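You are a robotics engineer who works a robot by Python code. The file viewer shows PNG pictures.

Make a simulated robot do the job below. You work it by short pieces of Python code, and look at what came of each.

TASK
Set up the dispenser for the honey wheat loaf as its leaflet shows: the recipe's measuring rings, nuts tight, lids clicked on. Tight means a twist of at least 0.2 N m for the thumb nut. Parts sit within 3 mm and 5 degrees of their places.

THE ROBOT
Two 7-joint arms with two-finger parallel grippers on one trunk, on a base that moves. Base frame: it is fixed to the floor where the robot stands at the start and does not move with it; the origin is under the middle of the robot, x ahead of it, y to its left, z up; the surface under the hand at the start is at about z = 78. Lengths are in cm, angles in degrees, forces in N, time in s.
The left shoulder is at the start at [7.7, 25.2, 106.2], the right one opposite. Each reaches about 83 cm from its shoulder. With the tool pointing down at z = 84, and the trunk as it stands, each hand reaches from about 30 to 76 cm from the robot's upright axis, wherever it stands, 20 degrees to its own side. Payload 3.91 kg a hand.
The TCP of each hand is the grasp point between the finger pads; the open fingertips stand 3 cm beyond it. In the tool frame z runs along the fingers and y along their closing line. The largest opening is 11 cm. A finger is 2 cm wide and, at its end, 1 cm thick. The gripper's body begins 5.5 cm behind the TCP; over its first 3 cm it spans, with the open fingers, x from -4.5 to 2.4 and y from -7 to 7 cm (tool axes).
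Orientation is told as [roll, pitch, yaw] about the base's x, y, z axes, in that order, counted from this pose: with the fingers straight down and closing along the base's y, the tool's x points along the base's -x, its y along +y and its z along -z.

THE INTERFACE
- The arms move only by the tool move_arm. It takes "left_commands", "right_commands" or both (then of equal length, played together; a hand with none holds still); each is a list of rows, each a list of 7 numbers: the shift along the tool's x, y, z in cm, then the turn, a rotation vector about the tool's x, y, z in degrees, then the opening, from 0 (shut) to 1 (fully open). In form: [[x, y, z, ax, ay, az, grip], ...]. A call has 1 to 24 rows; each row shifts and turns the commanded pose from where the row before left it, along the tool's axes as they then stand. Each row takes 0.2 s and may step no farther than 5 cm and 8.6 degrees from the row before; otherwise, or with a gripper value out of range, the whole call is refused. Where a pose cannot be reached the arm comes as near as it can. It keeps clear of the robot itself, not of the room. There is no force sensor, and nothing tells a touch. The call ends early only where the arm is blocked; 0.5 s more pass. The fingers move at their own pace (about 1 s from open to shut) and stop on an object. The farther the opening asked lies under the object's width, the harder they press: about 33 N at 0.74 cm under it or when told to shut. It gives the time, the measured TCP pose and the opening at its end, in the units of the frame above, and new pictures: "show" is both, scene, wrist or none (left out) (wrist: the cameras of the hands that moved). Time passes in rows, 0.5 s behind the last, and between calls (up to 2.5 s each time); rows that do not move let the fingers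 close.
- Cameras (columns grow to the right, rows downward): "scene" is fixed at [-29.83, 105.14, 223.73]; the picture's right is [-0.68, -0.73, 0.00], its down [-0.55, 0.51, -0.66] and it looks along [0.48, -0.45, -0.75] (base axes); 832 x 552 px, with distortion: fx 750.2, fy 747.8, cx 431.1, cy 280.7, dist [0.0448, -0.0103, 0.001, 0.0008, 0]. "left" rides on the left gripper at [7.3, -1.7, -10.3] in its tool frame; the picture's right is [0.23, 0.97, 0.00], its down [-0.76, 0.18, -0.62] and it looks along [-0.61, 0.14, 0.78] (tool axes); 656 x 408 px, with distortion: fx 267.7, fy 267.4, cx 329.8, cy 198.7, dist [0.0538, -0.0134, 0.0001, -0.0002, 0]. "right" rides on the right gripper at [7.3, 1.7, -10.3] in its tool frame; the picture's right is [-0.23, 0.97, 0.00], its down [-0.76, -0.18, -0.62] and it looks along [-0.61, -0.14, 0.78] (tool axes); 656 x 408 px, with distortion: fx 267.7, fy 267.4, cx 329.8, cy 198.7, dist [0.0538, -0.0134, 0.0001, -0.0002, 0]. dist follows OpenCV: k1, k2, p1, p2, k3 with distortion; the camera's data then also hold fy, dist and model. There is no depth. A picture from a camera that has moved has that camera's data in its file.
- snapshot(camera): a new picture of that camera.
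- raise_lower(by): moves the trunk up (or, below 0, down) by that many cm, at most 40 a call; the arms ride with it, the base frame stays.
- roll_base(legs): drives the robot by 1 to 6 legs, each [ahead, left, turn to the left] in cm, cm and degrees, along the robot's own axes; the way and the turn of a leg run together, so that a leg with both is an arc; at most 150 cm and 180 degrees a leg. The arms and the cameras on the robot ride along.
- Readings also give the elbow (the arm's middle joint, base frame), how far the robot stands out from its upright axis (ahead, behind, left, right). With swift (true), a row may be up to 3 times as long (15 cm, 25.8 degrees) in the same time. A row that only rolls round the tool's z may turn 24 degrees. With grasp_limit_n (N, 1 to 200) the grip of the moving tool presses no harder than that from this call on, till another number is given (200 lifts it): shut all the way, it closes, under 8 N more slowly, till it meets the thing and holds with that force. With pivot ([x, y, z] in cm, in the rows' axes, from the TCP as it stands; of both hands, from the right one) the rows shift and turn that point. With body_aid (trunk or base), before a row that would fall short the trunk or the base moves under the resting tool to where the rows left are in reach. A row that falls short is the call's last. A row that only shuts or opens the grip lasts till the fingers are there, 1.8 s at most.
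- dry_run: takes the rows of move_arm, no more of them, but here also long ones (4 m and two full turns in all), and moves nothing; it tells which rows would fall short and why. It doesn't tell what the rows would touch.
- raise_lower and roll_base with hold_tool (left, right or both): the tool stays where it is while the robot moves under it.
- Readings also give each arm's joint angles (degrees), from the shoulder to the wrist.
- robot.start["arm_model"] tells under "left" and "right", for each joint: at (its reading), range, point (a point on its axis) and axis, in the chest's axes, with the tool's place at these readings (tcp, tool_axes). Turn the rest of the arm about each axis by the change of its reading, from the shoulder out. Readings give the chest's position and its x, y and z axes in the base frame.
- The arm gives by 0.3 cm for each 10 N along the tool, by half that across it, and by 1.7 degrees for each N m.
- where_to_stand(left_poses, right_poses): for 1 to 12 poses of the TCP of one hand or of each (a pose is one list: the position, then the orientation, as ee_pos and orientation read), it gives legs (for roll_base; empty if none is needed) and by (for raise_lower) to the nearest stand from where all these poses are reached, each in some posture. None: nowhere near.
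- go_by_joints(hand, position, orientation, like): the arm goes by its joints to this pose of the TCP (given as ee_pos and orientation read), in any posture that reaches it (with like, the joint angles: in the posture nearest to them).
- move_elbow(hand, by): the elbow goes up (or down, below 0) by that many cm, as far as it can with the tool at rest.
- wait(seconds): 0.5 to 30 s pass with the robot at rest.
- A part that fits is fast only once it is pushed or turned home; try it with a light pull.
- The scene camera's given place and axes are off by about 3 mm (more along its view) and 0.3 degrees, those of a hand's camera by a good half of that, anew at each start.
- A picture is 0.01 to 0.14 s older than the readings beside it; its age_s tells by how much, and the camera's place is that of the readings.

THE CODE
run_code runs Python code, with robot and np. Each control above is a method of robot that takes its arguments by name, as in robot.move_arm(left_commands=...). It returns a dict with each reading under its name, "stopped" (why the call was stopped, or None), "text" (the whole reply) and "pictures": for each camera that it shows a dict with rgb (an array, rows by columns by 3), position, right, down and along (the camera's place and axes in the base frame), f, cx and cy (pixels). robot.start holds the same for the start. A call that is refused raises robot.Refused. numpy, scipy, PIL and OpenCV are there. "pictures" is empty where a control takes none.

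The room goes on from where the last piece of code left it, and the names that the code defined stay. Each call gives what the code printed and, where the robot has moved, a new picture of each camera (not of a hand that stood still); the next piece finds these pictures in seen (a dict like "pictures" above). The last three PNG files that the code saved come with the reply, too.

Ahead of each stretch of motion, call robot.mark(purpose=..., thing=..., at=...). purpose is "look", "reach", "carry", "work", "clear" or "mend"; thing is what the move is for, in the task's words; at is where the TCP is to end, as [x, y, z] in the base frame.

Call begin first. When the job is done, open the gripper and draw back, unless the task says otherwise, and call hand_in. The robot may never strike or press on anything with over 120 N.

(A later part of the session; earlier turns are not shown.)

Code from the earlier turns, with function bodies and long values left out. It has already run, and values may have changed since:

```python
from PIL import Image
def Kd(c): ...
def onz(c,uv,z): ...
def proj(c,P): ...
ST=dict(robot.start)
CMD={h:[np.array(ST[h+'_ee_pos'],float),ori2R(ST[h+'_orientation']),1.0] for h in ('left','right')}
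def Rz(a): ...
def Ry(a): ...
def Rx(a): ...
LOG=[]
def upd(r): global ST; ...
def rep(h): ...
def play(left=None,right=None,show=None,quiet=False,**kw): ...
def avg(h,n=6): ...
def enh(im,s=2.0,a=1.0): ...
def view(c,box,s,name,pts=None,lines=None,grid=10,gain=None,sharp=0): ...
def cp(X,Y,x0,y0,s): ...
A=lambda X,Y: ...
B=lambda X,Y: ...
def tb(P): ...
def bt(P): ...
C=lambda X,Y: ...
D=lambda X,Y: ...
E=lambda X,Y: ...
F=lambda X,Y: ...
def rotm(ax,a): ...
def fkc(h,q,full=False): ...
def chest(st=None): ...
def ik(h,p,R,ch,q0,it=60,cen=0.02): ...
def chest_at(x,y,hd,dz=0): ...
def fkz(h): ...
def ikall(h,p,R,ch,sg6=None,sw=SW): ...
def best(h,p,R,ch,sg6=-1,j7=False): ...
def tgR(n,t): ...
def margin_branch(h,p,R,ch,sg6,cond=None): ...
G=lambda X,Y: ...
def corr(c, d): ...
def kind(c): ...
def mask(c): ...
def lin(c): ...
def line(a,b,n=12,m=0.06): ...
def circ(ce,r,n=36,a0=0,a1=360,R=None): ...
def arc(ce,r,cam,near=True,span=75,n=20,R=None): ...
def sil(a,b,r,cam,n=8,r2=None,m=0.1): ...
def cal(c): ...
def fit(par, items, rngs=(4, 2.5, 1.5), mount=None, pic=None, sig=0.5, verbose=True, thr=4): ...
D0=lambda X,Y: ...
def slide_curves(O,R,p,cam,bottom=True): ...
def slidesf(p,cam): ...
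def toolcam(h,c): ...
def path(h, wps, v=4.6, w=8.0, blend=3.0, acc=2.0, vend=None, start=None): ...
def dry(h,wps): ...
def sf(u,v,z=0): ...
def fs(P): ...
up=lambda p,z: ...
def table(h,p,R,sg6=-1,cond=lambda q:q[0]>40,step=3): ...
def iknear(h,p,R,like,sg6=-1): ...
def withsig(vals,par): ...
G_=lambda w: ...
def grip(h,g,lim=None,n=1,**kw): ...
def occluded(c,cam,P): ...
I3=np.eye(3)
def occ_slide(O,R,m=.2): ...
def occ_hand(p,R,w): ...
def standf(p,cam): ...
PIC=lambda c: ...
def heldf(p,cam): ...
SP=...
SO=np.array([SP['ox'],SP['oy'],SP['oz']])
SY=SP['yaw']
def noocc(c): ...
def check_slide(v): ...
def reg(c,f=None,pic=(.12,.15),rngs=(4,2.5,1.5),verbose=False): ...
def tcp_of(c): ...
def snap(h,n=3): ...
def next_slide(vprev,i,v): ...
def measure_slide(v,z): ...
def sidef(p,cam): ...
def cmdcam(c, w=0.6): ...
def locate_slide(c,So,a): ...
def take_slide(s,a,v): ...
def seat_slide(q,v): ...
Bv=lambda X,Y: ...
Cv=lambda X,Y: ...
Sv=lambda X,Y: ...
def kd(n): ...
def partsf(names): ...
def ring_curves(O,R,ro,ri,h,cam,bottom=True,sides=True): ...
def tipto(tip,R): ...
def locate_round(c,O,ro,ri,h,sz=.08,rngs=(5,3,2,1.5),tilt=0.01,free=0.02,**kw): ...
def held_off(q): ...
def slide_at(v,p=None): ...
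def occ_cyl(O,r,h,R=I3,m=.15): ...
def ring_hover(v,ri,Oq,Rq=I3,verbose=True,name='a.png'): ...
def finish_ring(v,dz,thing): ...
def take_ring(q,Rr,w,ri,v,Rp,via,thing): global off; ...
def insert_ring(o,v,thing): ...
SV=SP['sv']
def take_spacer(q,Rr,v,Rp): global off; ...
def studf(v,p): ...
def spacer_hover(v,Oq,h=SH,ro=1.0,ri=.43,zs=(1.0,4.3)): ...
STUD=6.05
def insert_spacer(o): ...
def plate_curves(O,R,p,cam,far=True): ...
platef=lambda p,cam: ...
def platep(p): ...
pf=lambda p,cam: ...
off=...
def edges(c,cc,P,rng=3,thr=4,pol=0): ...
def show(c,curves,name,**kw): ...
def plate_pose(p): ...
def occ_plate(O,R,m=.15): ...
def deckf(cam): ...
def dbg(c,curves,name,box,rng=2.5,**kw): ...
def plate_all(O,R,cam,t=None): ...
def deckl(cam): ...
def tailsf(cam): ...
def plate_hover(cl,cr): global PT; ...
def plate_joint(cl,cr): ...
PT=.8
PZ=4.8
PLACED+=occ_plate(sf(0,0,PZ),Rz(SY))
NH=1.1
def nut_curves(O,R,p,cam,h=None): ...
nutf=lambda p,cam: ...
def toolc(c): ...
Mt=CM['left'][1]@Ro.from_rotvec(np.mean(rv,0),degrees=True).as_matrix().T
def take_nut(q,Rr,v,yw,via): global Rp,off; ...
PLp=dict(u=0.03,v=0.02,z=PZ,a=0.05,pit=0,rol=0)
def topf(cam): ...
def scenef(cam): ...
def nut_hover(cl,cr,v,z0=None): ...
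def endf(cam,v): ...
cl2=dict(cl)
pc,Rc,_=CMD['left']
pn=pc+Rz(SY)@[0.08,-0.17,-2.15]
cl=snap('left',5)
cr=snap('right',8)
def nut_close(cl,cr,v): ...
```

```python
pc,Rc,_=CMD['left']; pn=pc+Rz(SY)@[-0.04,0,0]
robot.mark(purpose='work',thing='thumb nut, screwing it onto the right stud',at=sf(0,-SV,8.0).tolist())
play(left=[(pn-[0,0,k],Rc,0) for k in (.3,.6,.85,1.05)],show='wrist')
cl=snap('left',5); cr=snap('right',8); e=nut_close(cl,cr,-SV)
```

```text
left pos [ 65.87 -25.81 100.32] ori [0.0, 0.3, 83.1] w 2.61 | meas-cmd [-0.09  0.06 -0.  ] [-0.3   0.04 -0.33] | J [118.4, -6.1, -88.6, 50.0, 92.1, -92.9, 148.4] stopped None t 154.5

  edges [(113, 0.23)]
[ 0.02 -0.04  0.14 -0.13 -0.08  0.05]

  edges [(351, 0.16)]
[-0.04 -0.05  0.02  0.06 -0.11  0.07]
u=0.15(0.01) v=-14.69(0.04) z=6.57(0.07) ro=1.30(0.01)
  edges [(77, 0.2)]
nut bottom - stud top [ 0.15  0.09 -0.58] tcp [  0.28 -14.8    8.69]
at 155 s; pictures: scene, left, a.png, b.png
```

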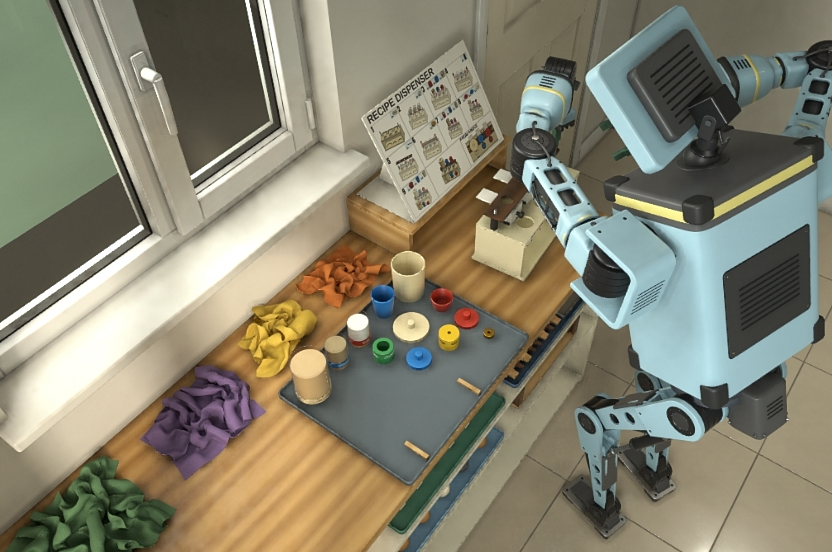

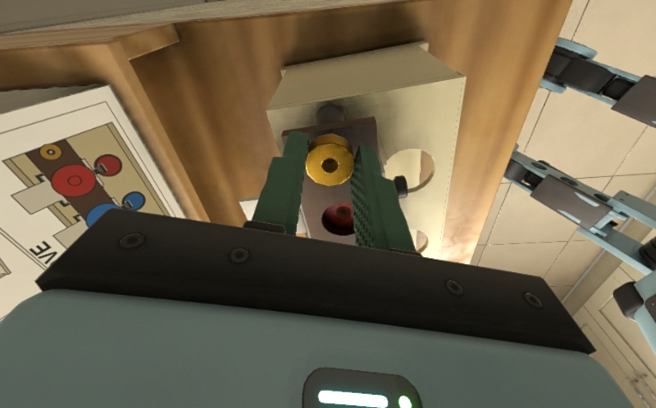

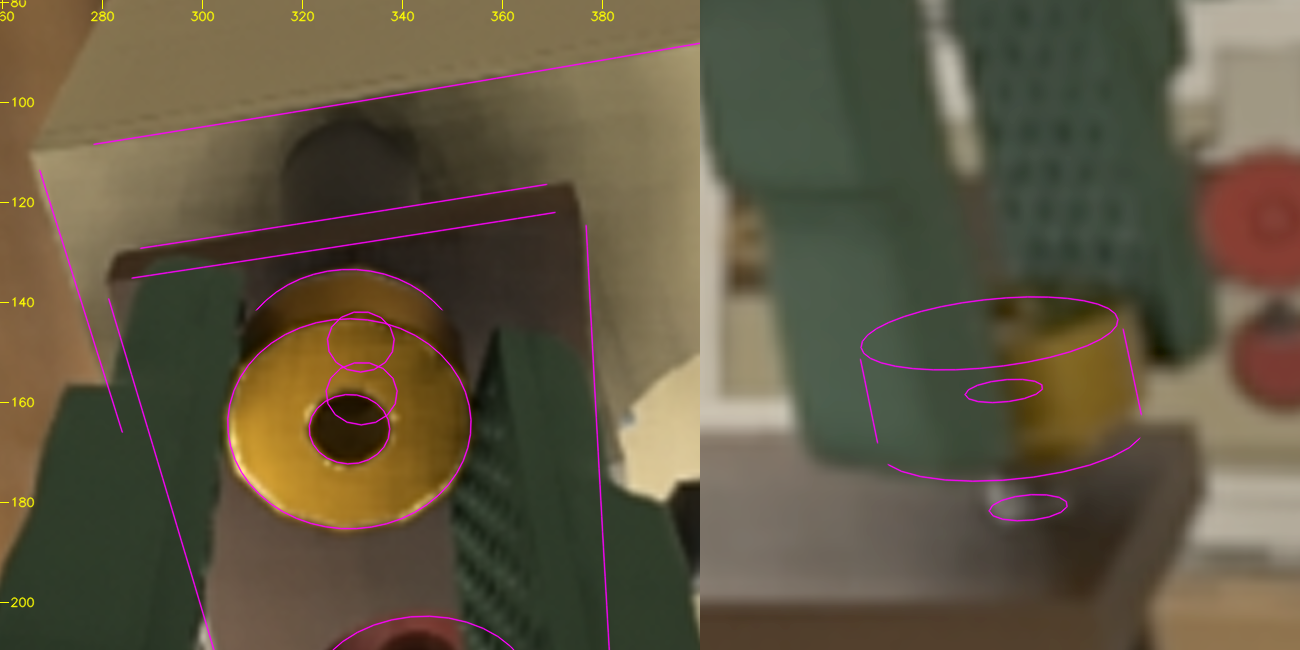

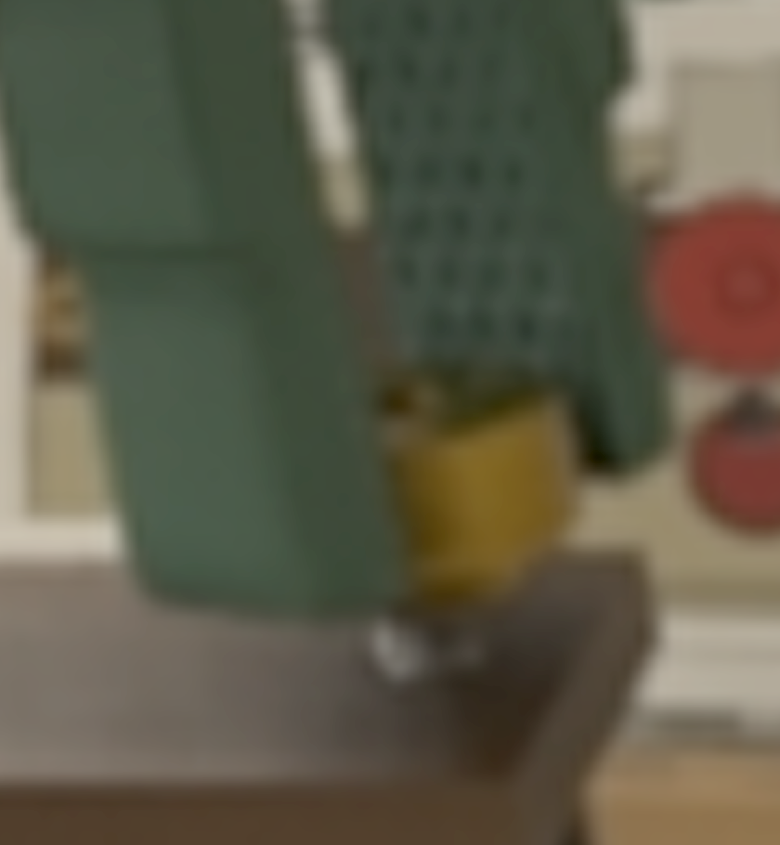

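```python
pc,Rc,_=CMD['left']
play(left=[(pc-[0,0,k],Rc,0) for k in (.25,.5,.7)],show='wrist')
cl=snap('left',5); cr=snap('right',8); e=nut_close(cl,cr,-SV)
```

```text
left pos [ 65.83 -25.86 100.33] ori [0.0, 0.2, 83.2] w 2.6 | meas-cmd [-0.13  0.01  0.71] [-0.2   0.02 -0.23] | J [118.2, -6.3, -88.6, 49.5, 91.9, -92.9, 148.2] stopped None t 155.4

  edges [(75, 0.23)]
[ 0.04 -0.27 -0.03 -0.   -0.05 -0.03]

  edges [(343, 0.16)]
[ 0.01 -0.05  0.01  0.06 -0.08  0.06]
u=0.14(0.01) v=-14.77(0.04) z=6.03(0.08) ro=1.31(0.01)
  edges [(76, 0.32)]
nut bottom - stud top [ 0.14  0.01 -1.12] tcp [  0.28 -14.8    7.99]
at 155 s; pictures: scene, a.png, b.png
```

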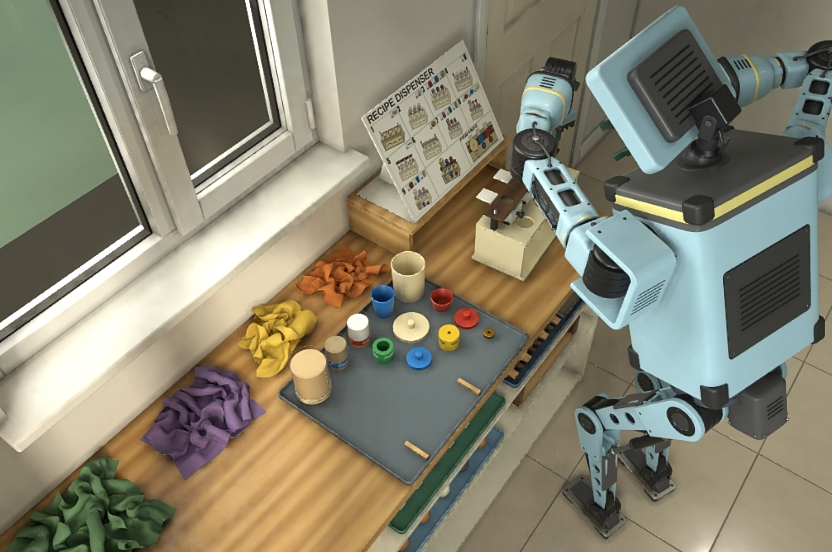

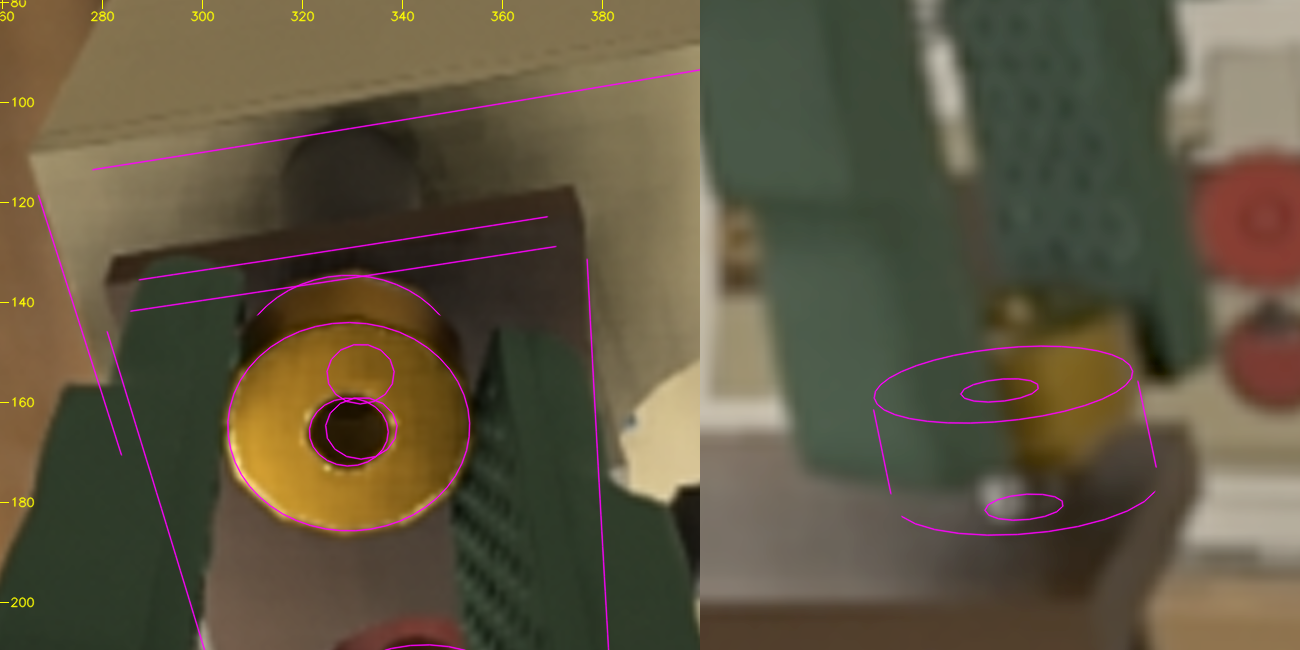

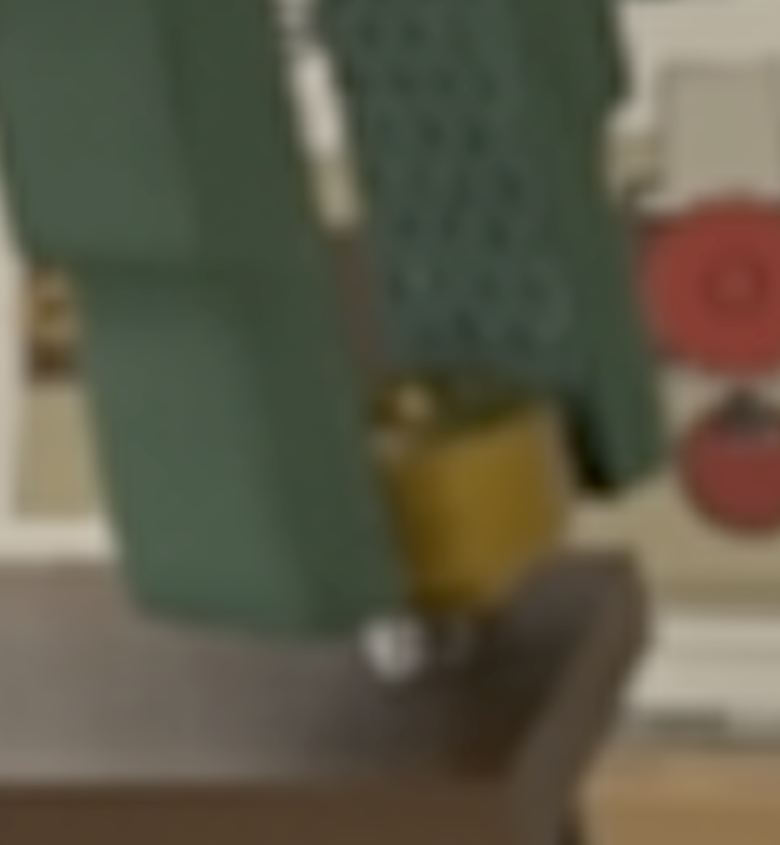

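```python
def spin(deg,step=22,grip_=None,show=None,**kw):
    # deg>0: clockwise seen from above (about the tool's own z)
    p,R,g=CMD['left']; g=g if grip_ is None else grip_; n=int(np.ceil(abs(deg)/step))
    rows=[[0.,0.,0.,0.,0.,deg/n,float(g)] for i in range(n)]
    if show: kw['show']=show
    r=robot.move_arm(left_commands=rows,**kw); upd(r); CMD['left']=[p,R@Rz(deg),g]
    if r['stopped'] or 'short' in r['text']: print(r['text'])
    rep('left'); return r
pc,Rc,_=CMD['left']
play(left=[(pc+[0,0,.33],Rc,0)])
z0=ST['left_ee_pos'][2]
spin(312,show='wrist')
cl=snap('left',4); cr=snap('right',6)
x,y=proj(cr,sf(0,-SV,STUD+.5)).astype(int); Image.fromarray(view(cr,(x-40,y-30,x+40,y+35),12,None,grid=0,gain=.7)[::-1,::-1]).save('b.png'); view(cl,(260,80,400,210),6,'a.png',gain=.8);
```

```text
left pos [ 65.83 -25.86 100.31] ori [0.1, 0.1, 83.2] w 2.58 | meas-cmd [-0.13  0.01  0.36] [-0.09  0.11 -0.23] | J [118.2, -6.4, -88.5, 49.6, 91.9, -93.0, 148.3] stopped None t 155.8
left pos [ 65.95 -25.8  100.16] ori [-0.1, -0.1, 131.6] w 2.53 | meas-cmd [-0.01  0.07  0.21] [ 0.14 -0.01  0.17] | J [117.0, -6.4, -86.9, 49.5, 89.8, -93.8, -163.5] stopped None t 159.2
at 159 s; pictures: scene, left, b.png, a.png
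```

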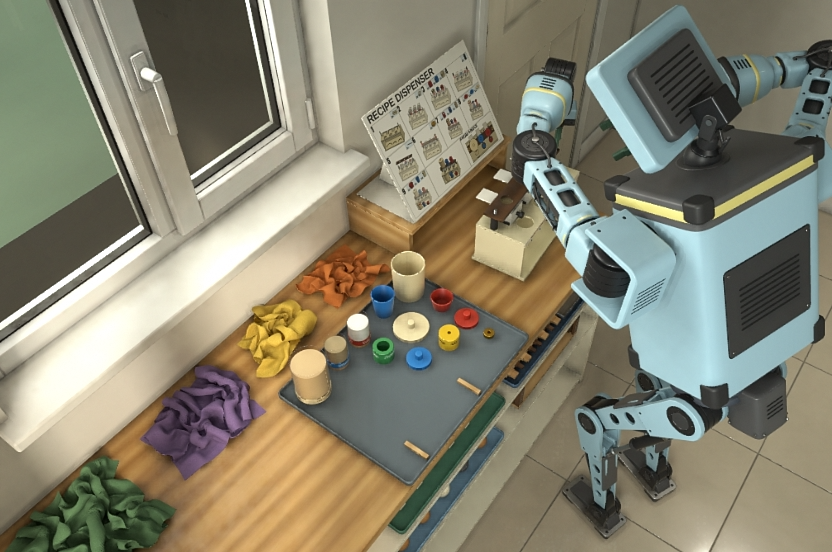

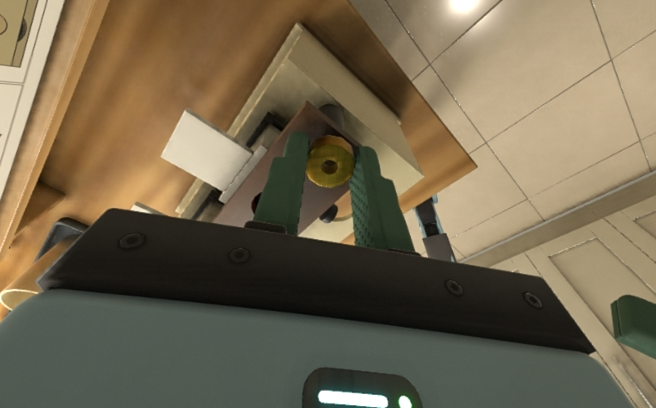

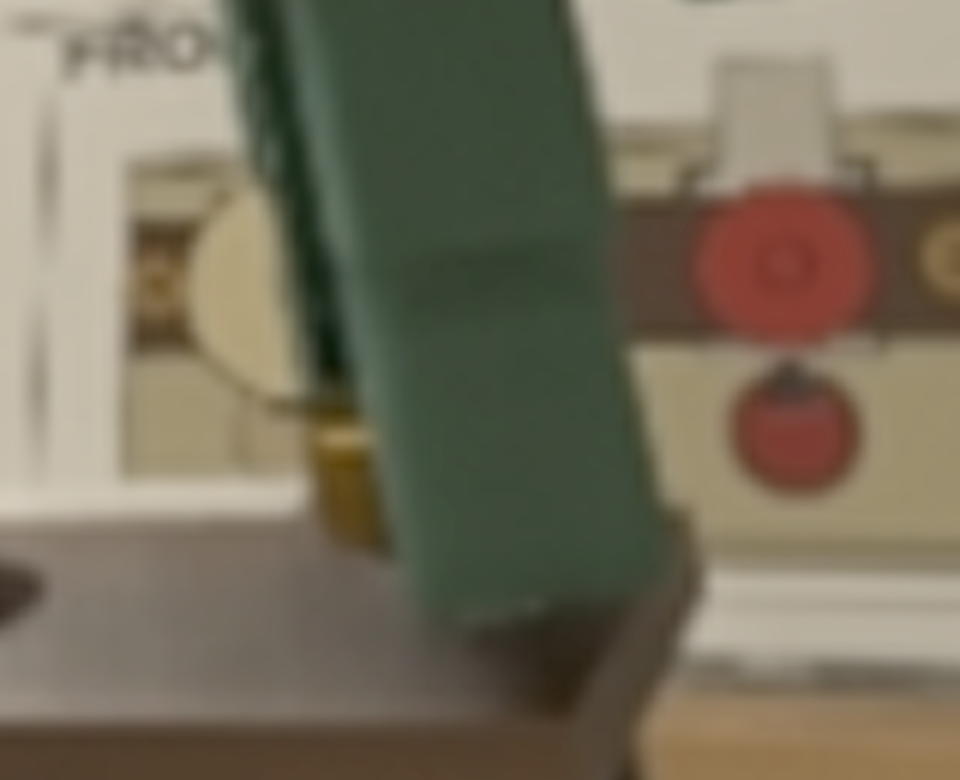

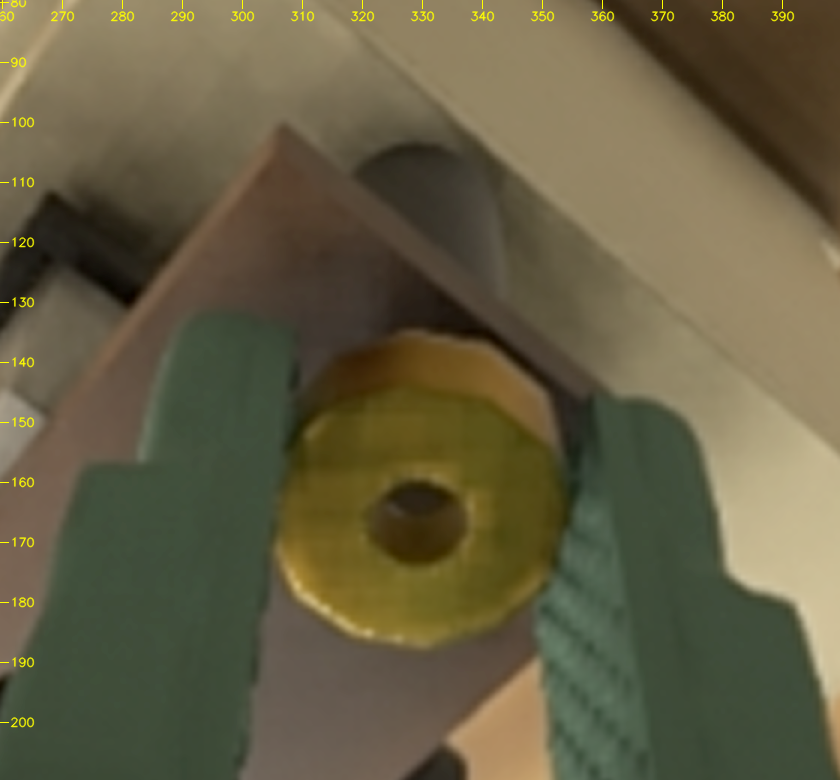

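```python
def nut_state(c,v):
    # phase of the twelve-sided nut in the tool's axes, and its place there
    t=toolc(c); tt=dict(c); tt.pop('d',None); tt['cam']='left'
    tt['position']=np.array([7.3,-1.75,-10.3]); tt['right'],tt['down'],tt['along']=Mt; tt.pop('occ',None)
    best_=None
    for ph in (0,7.5,15,22.5):
        f=lambda p,cam:nut_curves(np.array([p['x'],p['y'],p['z']]),I3,p,cam)
        H=fit(dict(x=(.05,.2),y=(-.1,.1),z=(2.15,.3),ph=(ph,8),ro=(1.325,.01),ri=(.43,.02)),[(tt,f)],rngs=(3,1.5,1.2),verbose=False,thr=2.5)
        cc=cal(tt); r=[]
        for k in f(H,0)[:12]:
            e,n,ok=edges(tt,cc,k,1.2,2.5); r+=list(np.minimum(np.abs(((proj(cc,k)-e)*n).sum(1))[ok],1))
        if best_ is None or np.mean(r)<best_[0]: best_=(np.mean(r),H)
    H=best_[1]; print('nut in the tool: %.2f %.2f %.2f phase %.1f (%.2f)'%(H['x'],H['y'],H['z'],H['ph']%30,best_[0])); return H
def stroke(back,fwd,dz,lim=18):
    p,R,g=CMD['left']; n=int(np.ceil(back/23.9))
    rows=[[0,0,0,0,0,0,G_(3.6)]]+[[0,0,0,0,0,-back/n,G_(3.6)] for i in range(n)]+[[0,0,0,0,0,0,G_(3.6)],[0,0,0,0,0,0,0.]]
    r=robot.move_arm(left_commands=[[float(x) for x in k] for k in rows],grasp_limit_n=lim); upd(r); R=R@Rz(-back); CMD['left']=[p,R,0.]; rep('left')
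    if r['stopped'] or 'short' in r['text']: print(r['text']); return
    c0=snap('left',3)
    n=int(np.ceil((fwd-8)/23.9)); rows=[[0,0,dz,0,0,8,0]]+[[0,0,0,0,0,(fwd-8)/n,0] for i in range(n)]
    r=robot.move_arm(left_commands=[[float(x) for x in k] for k in rows],show='wrist'); upd(r); CMD['left']=[p+R[:,2]*dz,R@Rz(fwd),0.]; rep('left')
    if r['stopped'] or 'short' in r['text']: print(r['text'])
    c1=snap('left',3); cr=snap('right',4)
    Image.fromarray(np.hstack([view(c,(285,115,375,205),6,None,gain=.8,grid=0) for c in (c0,c1)])).save('a.png')
    nut_state(c0,0); nut_state(c1,0); return c0,c1,cr
nut_state(cl,0)
pc,Rc,_=CMD['left']
o=stroke(330,330,0.08)
```

```text
nut in the tool: 0.09 -0.17 1.86 phase 12.7 (0.32)
left pos [ 65.88 -25.82  99.95] ori [0.1, 0.0, 101.4] w 2.56 | meas-cmd [-0.08  0.05 -0.  ] [-0.02  0.1  -0.03] | J [118.4, -6.3, -89.8, 49.6, 92.9, -92.2, 166.4] stopped None t 163.7
left pos [ 65.93 -25.64  99.78] ori [-0.3, -0.2, 131.6] w 2.5 | meas-cmd [-0.03  0.23 -0.09] [ 0.35 -0.09  0.17] | J [117.5, -6.3, -87.9, 50.1, 90.6, -93.3, -163.1] stopped None t 167.1
nut in the tool: -0.04 -0.13 1.84 phase 12.8 (0.37)
nut in the tool: 0.09 -0.16 1.79 phase 4.7 (0.34)
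at 167 s; pictures: scene, a.png
```

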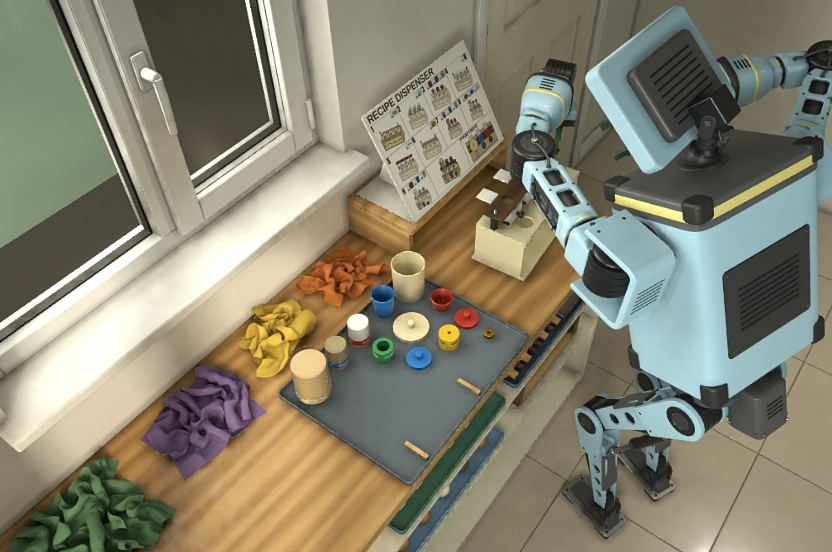

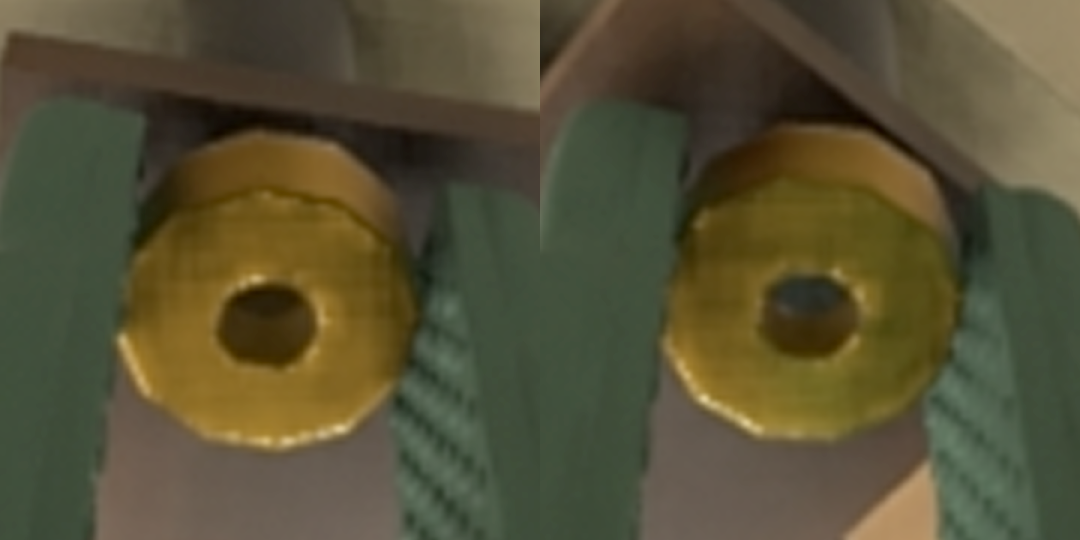

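```python
def stroke(back,fwd,dz,lim=18,lift=0.):
    p,R,g=CMD['left']; n=int(np.ceil((back-8)/23.9))
    rows=[[0,0,0,0,0,0,G_(3.6)],[0,0,-lift,0,0,-8,G_(3.6)]]+[[0,0,0,0,0,-(back-8)/n,G_(3.6)] for i in range(n)]+[[0,0,0,0,0,0,G_(3.6)],[0,0,0,0,0,0,0.]]
    r=robot.move_arm(left_commands=[[float(x) for x in k] for k in rows],grasp_limit_n=lim); upd(r); p=p-R[:,2]*lift; R=R@Rz(-back); CMD['left']=[p,R,0.]; rep('left')
    if r['stopped'] or 'short' in r['text']: print(r['text']); return
    c0=snap('left',3)
    n=int(np.ceil((fwd-8)/23.9)); rows=[[0,0,dz,0,0,8,0]]+[[0,0,0,0,0,(fwd-8)/n,0] for i in range(n)]
    r=robot.move_arm(left_commands=[[float(x) for x in k] for k in rows],show='wrist'); upd(r); CMD['left']=[p+R[:,2]*dz,R@Rz(fwd),0.]; rep('left')
    if r['stopped'] or 'short' in r['text']: print(r['text'])
    c1=snap('left',3); cr=snap('right',4); x,y=proj(cr,CMD['left'][0]-[0,0,2.5]).astype(int)
    Image.fromarray(np.hstack([view(c,(285,115,375,205),5,None,gain=.8,grid=0) for c in (c0,c1)]+[view(cr,(x-25,y-25,x+25,y+25),9,None,gain=.7,grid=0)[::-1,::-1]])).save('a.png')
    nut_state(c0,0); nut_state(c1,0); return c0,c1,cr
o=stroke(330,330,0.1,lift=.1)
```

```text
left pos [ 65.87 -25.92  99.9 ] ori [0.2, 0.0, 101.7] w 2.59 | meas-cmd [-0.09 -0.05 -0.07] [-0.04  0.2   0.27] | J [118.4, -6.2, -89.2, 49.8, 92.4, -92.6, 166.7] stopped None t 171.7
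left pos [ 65.8  -25.69  99.74] ori [-0.1, -0.3, 131.3] w 2.51 | meas-cmd [-0.16  0.18 -0.13] [ 0.29  0.12 -0.13] | J [117.3, -6.3, -87.2, 49.9, 90.1, -93.7, -163.4] stopped None t 175.1
nut in the tool: -0.01 -0.13 1.95 phase 3.4 (0.30)
nut in the tool: 0.19 -0.17 1.83 phase 27.9 (0.29)
at 175 s; pictures: scene, a.png
```

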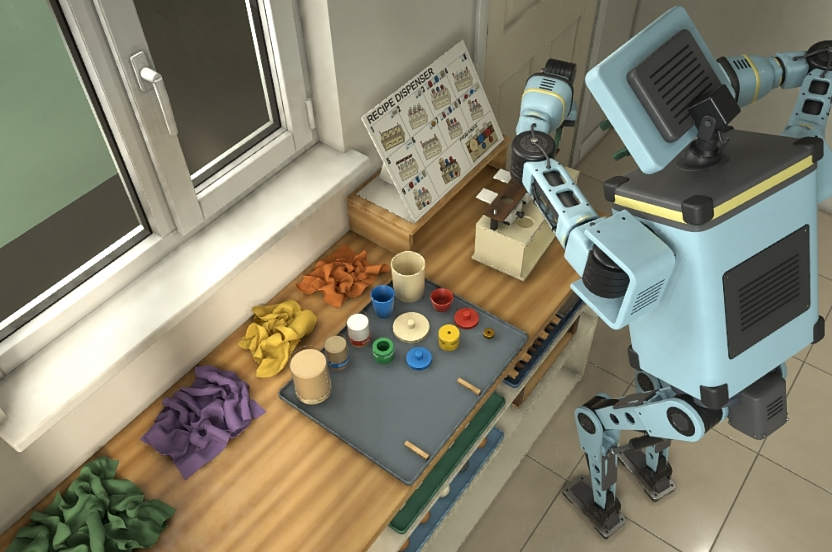

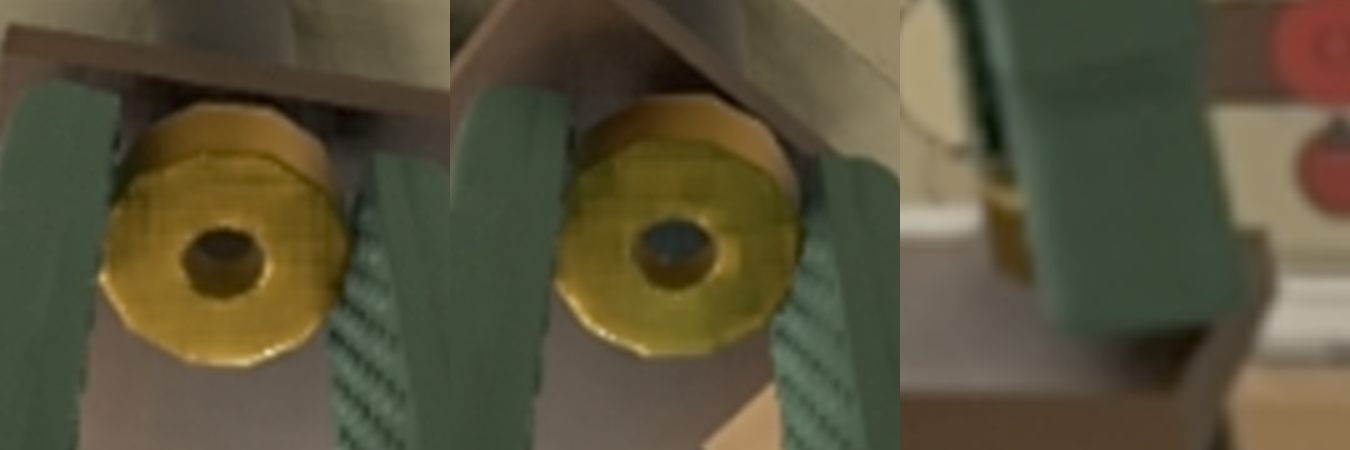

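```python
o=stroke(330,330,0.1,lift=.12)
```

```text
left pos [ 65.97 -25.86 100.04] ori [0.1, 0.0, 101.5] w 2.59 | meas-cmd [0.01 0.01 0.05] [-0.02  0.1   0.07] | J [118.8, -6.3, -90.3, 49.7, 93.4, -92.1, 166.8] stopped None t 179.9
left pos [ 66.07 -25.8   99.76] ori [0.0, -0.2, 131.2] w 2.51 | meas-cmd [ 0.11  0.07 -0.13] [ 0.15  0.13 -0.23] | J [117.8, -6.4, -88.3, 49.6, 91.2, -93.1, -163.6] stopped None t 183.4
nut in the tool: 0.02 -0.14 2.04 phase 3.5 (0.30)
nut in the tool: 0.09 -0.16 1.93 phase 24.0 (0.26)
at 183 s; pictures: scene, a.png
```

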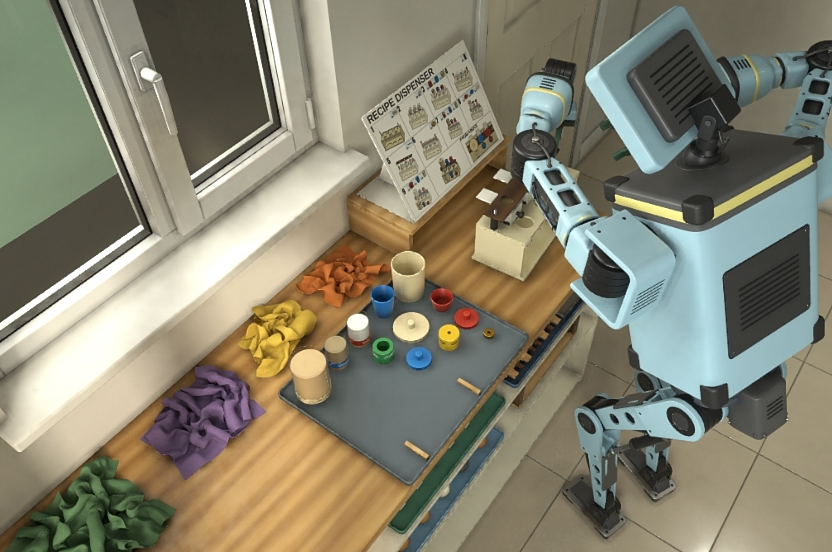

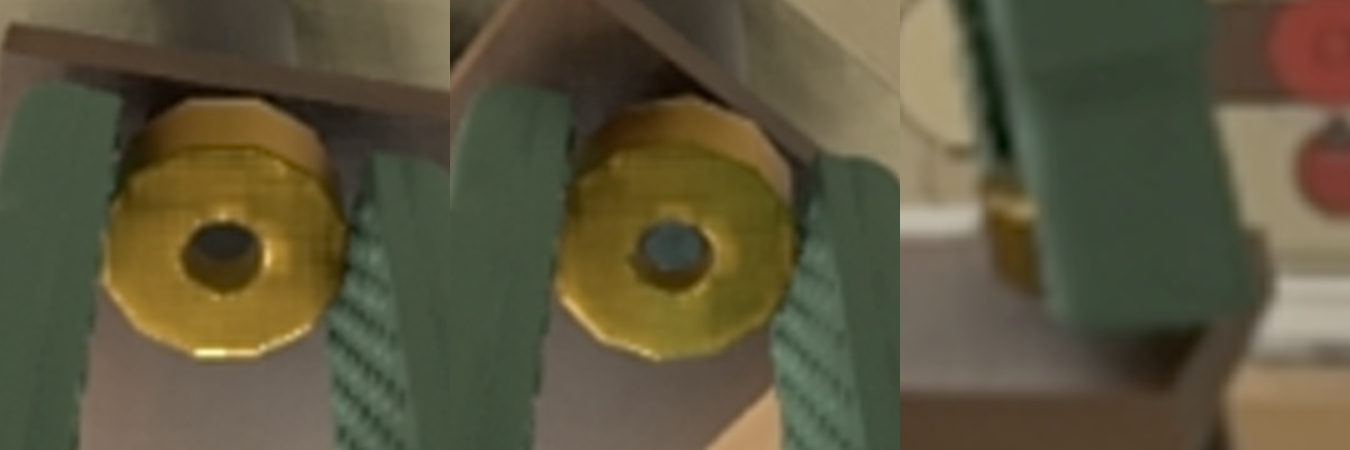

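```python
o=stroke(330,330,0.1,lift=.06)
```

```text
left pos [ 65.82 -25.79 100.01] ori [0.1, 0.0, 101.5] w 2.59 | meas-cmd [-0.14  0.08  0.06] [-0.02  0.1   0.07] | J [118.8, -6.1, -89.5, 50.2, 92.8, -92.4, 167.0] stopped None t 188.1
left pos [ 65.82 -25.76  99.96] ori [0.0, -0.4, 131.1] w 2.53 | meas-cmd [-0.14  0.11  0.11] [ 0.3   0.26 -0.33] | J [117.8, -6.5, -87.6, 49.5, 90.8, -93.6, -163.7] stopped None t 191.8
nut in the tool: 0.01 -0.13 2.11 phase 26.9 (0.30)
nut in the tool: 0.15 -0.16 2.01 phase 25.1 (0.31)
at 192 s; pictures: scene, a.png
```

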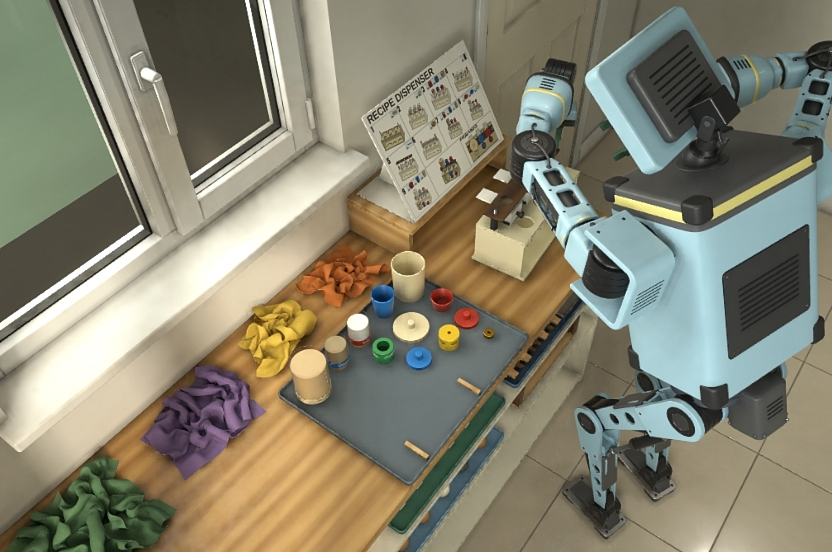

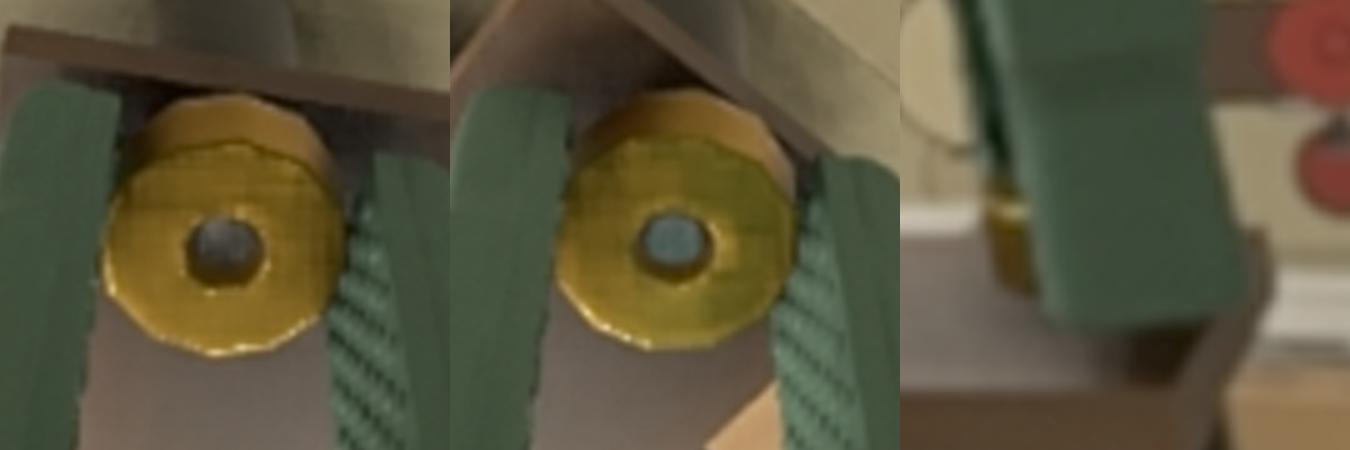

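```python
ps=[r['pictures']['left'] for r in LOG if r.get('pictures') and 'left' in r['pictures'] and r['left_joint angles'][6]<-150]
print(len(ps))
ims=[view(p,(313,148,345,180),8,None,gain=.7,grid=0) for p in ps]
c1=snap('left',8); cr=snap('right',10)
x,y=proj(cr,sf(0,-SV,5.5)).astype(int)
cr['occ']=[o_ for o_ in PLACED if not(o_[0]=='box' and o_[4][1]>15)]+occ_plate(sf(0,0,PZ),Rz(SY),-.08)+occ_hand(*CMD['left'][:2],2.6)
fit({},[(cr,lambda p,cam:plate_all(*plate_pose(PLp),cam,.77)+standf(SP,cam))],rngs=(3,2,1.5),pic=(.15,.15))
Image.fromarray(np.hstack(ims)).save('a.png')
Image.fromarray(np.hstack([show(cr,[circ(sf(.05,-SV,z),1.32) for z in (4.8,5.9)],None,s=14,box=(x-22,y-20,x+22,y+25),grid=0,gain=.7)[::-1,::-1],view(cr,(x-22,y-20,x+22,y+25),14,None,grid=0,gain=.7)[::-1,::-1]])).save('b.png')
```

```text
5

  edges [(340, 0.16)]
at 192 s; pictures: a.png, b.png
```

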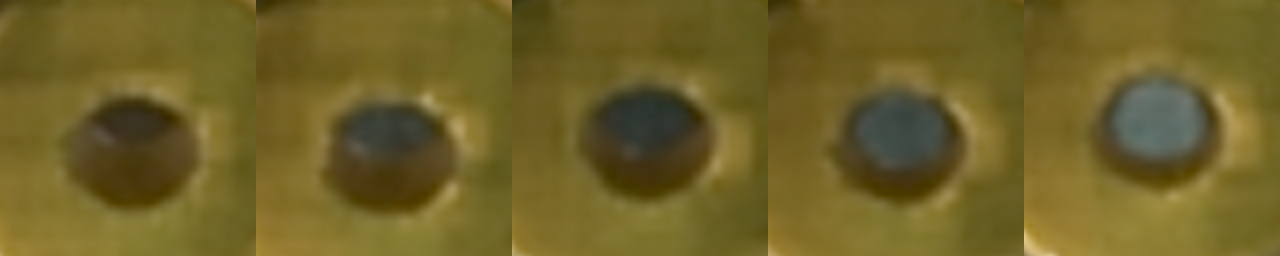

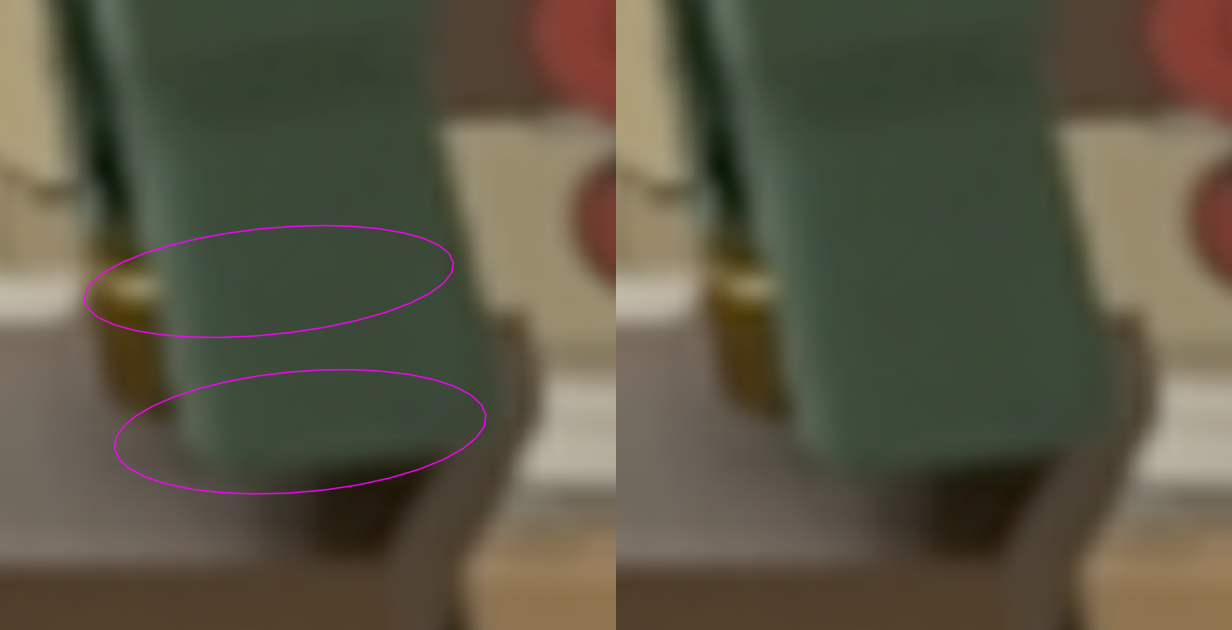

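```python
def side(v,name='b.png',s=14):
    cr=snap('right',8); x,y=proj(cr,sf(0,v,5.5)).astype(int)
    cr['occ']=[o_ for o_ in PLACED if not(o_[0]=='box' and o_[4][1]>15)]+occ_plate(sf(0,0,PZ),Rz(SY),-.08)+occ_hand(*CMD['left'][:2],ST['left_width'])
    fit({},[(cr,lambda p,cam:plate_all(*plate_pose(PLp),cam,.77)+standf(SP,cam))],rngs=(3,2,1.5),pic=(.15,.15),verbose=False)
    Image.fromarray(np.hstack([show(cr,[circ(sf(.05,v,z),1.32) for z in (4.8,5.8)],None,s=s,box=(x-22,y-20,x+22,y+25),grid=0,gain=.7)[::-1,::-1],view(cr,(x-22,y-20,x+22,y+25),s,None,grid=0,gain=.7)[::-1,::-1]])).save(name)
def tips(cond=lambda r:r['left_joint angles'][6]<-150,n=5):
    ps=[r['pictures']['left'] for r in LOG if r.get('pictures') and 'left' in r['pictures'] and cond(r)][-n:]
    Image.fromarray(np.hstack([view(p,(313,146,345,178),8,None,gain=.7,grid=0) for p in ps])).save('c.png')
o=stroke(330,330,0.1,lift=.02); o=stroke(330,330,0.1,lift=.02)
side(-SV); tips()
```

```text
left pos [ 65.75 -25.83  99.81] ori [0.1, -0.1, 101.8] w 2.59 | meas-cmd [-0.21  0.04 -0.06] [0.08 0.12 0.37] | J [118.7, -6.3, -90.0, 49.7, 93.2, -92.2, 166.8] stopped None t 196.5
left pos [ 65.75 -25.84  99.78] ori [-0.1, -0.3, 131.5] w 2.58 | meas-cmd [-0.21  0.03  0.01] [0.29 0.12 0.07] | J [117.0, -6.6, -87.0, 49.5, 89.7, -93.8, -163.3] stopped None t 200.0
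nut in the tool: -0.01 -0.13 2.11 phase 2.5 (0.32)
nut in the tool: 0.11 -0.16 1.95 phase 29.3 (0.32)
left pos [ 65.73 -25.84  99.82] ori [0.0, 0.1, 101.3] w 2.61 | meas-cmd [-0.23  0.03  0.03] [-0.1  -0.02 -0.13] | J [118.9, -6.1, -90.4, 50.2, 93.5, -91.7, 166.7] stopped None t 204.7
left pos [ 65.95 -25.89  99.66] ori [-0.1, -0.1, 131.5] w 2.58 | meas-cmd [-0.01 -0.02 -0.03] [ 0.14 -0.01  0.07] | J [117.2, -6.3, -87.6, 49.8, 90.3, -93.1, -163.2] stopped None t 208.2
nut in the tool: 0.01 -0.13 2.09 phase 4.1 (0.29)
nut in the tool: 0.10 -0.17 1.85 phase 28.4 (0.30)
at 208 s; pictures: scene, a.png, b.png, c.png
```

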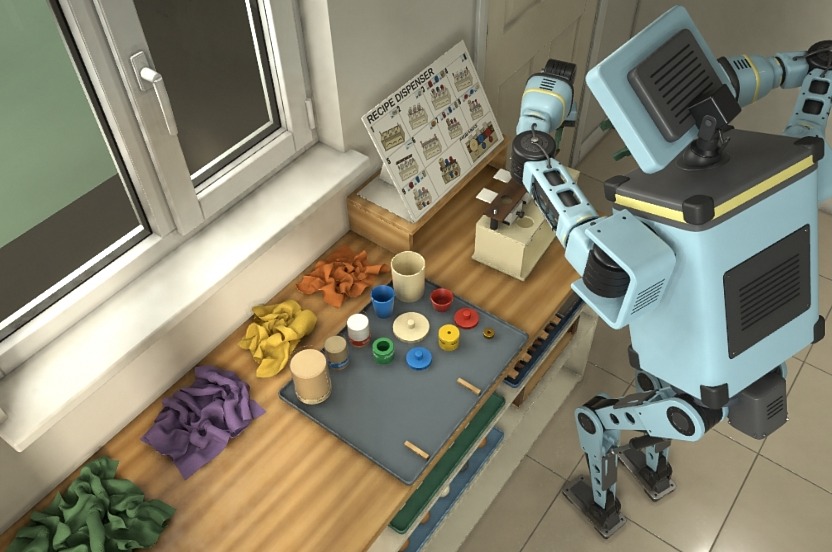

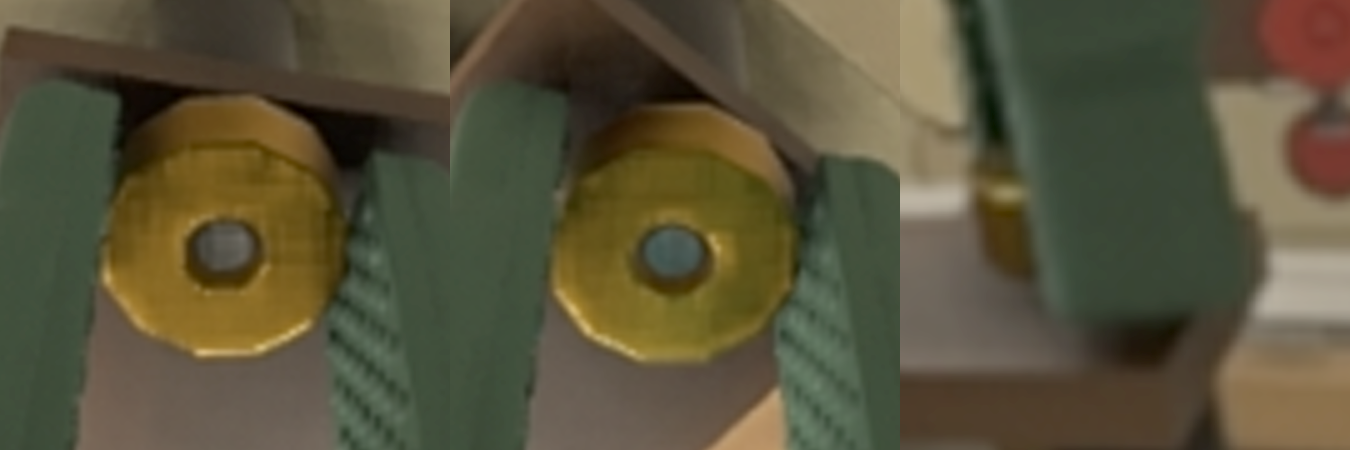

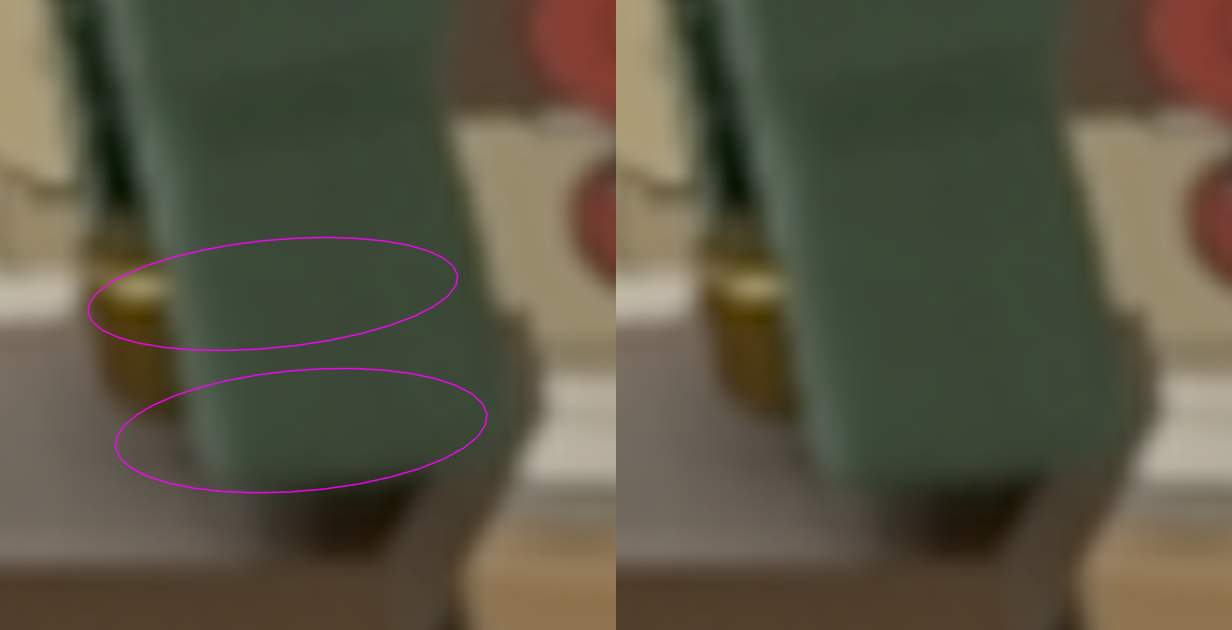

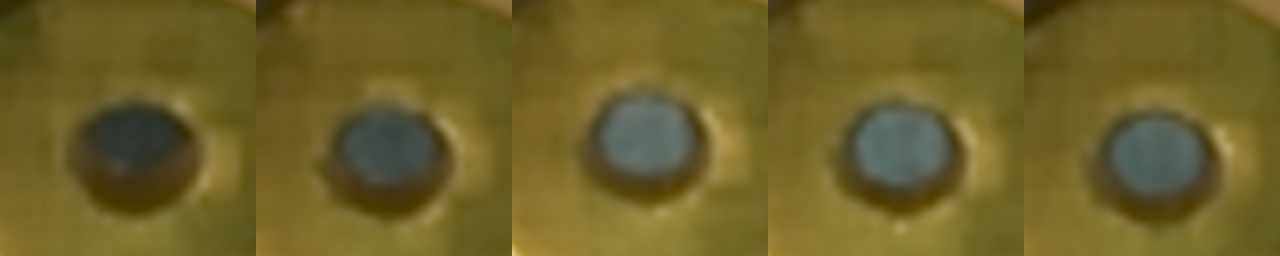

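```python
p,R,g=CMD['left']
rows=[[0,0,0,0,0,0,G_(3.6)]]+[[0,0,0,0,0,-22.5,G_(3.6)] for i in range(4)]
r=robot.move_arm(left_commands=[[float(x) for x in k] for k in rows]); upd(r); CMD['left']=[p,R@Rz(-90),G_(3.6)]; rep('left')
side(-SV); c=snap('left',8); N0=c; view(c,(270,90,400,220),7,'a.png',gain=.7); nut_state(c,0)
```

```text
left pos [ 65.83 -26.04  99.82] ori [0.1, 0.0, -138.5] w 3.56 | meas-cmd [-0.13 -0.17  0.13] [-0.07 -0.07  0.07] | J [117.2, -6.1, -87.8, 50.2, 90.4, -92.9, -73.0] stopped None t 210.0
nut in the tool: 0.27 -0.20 1.68 phase 1.2 (0.19)
at 210 s; pictures: scene, left, b.png, a.png
```

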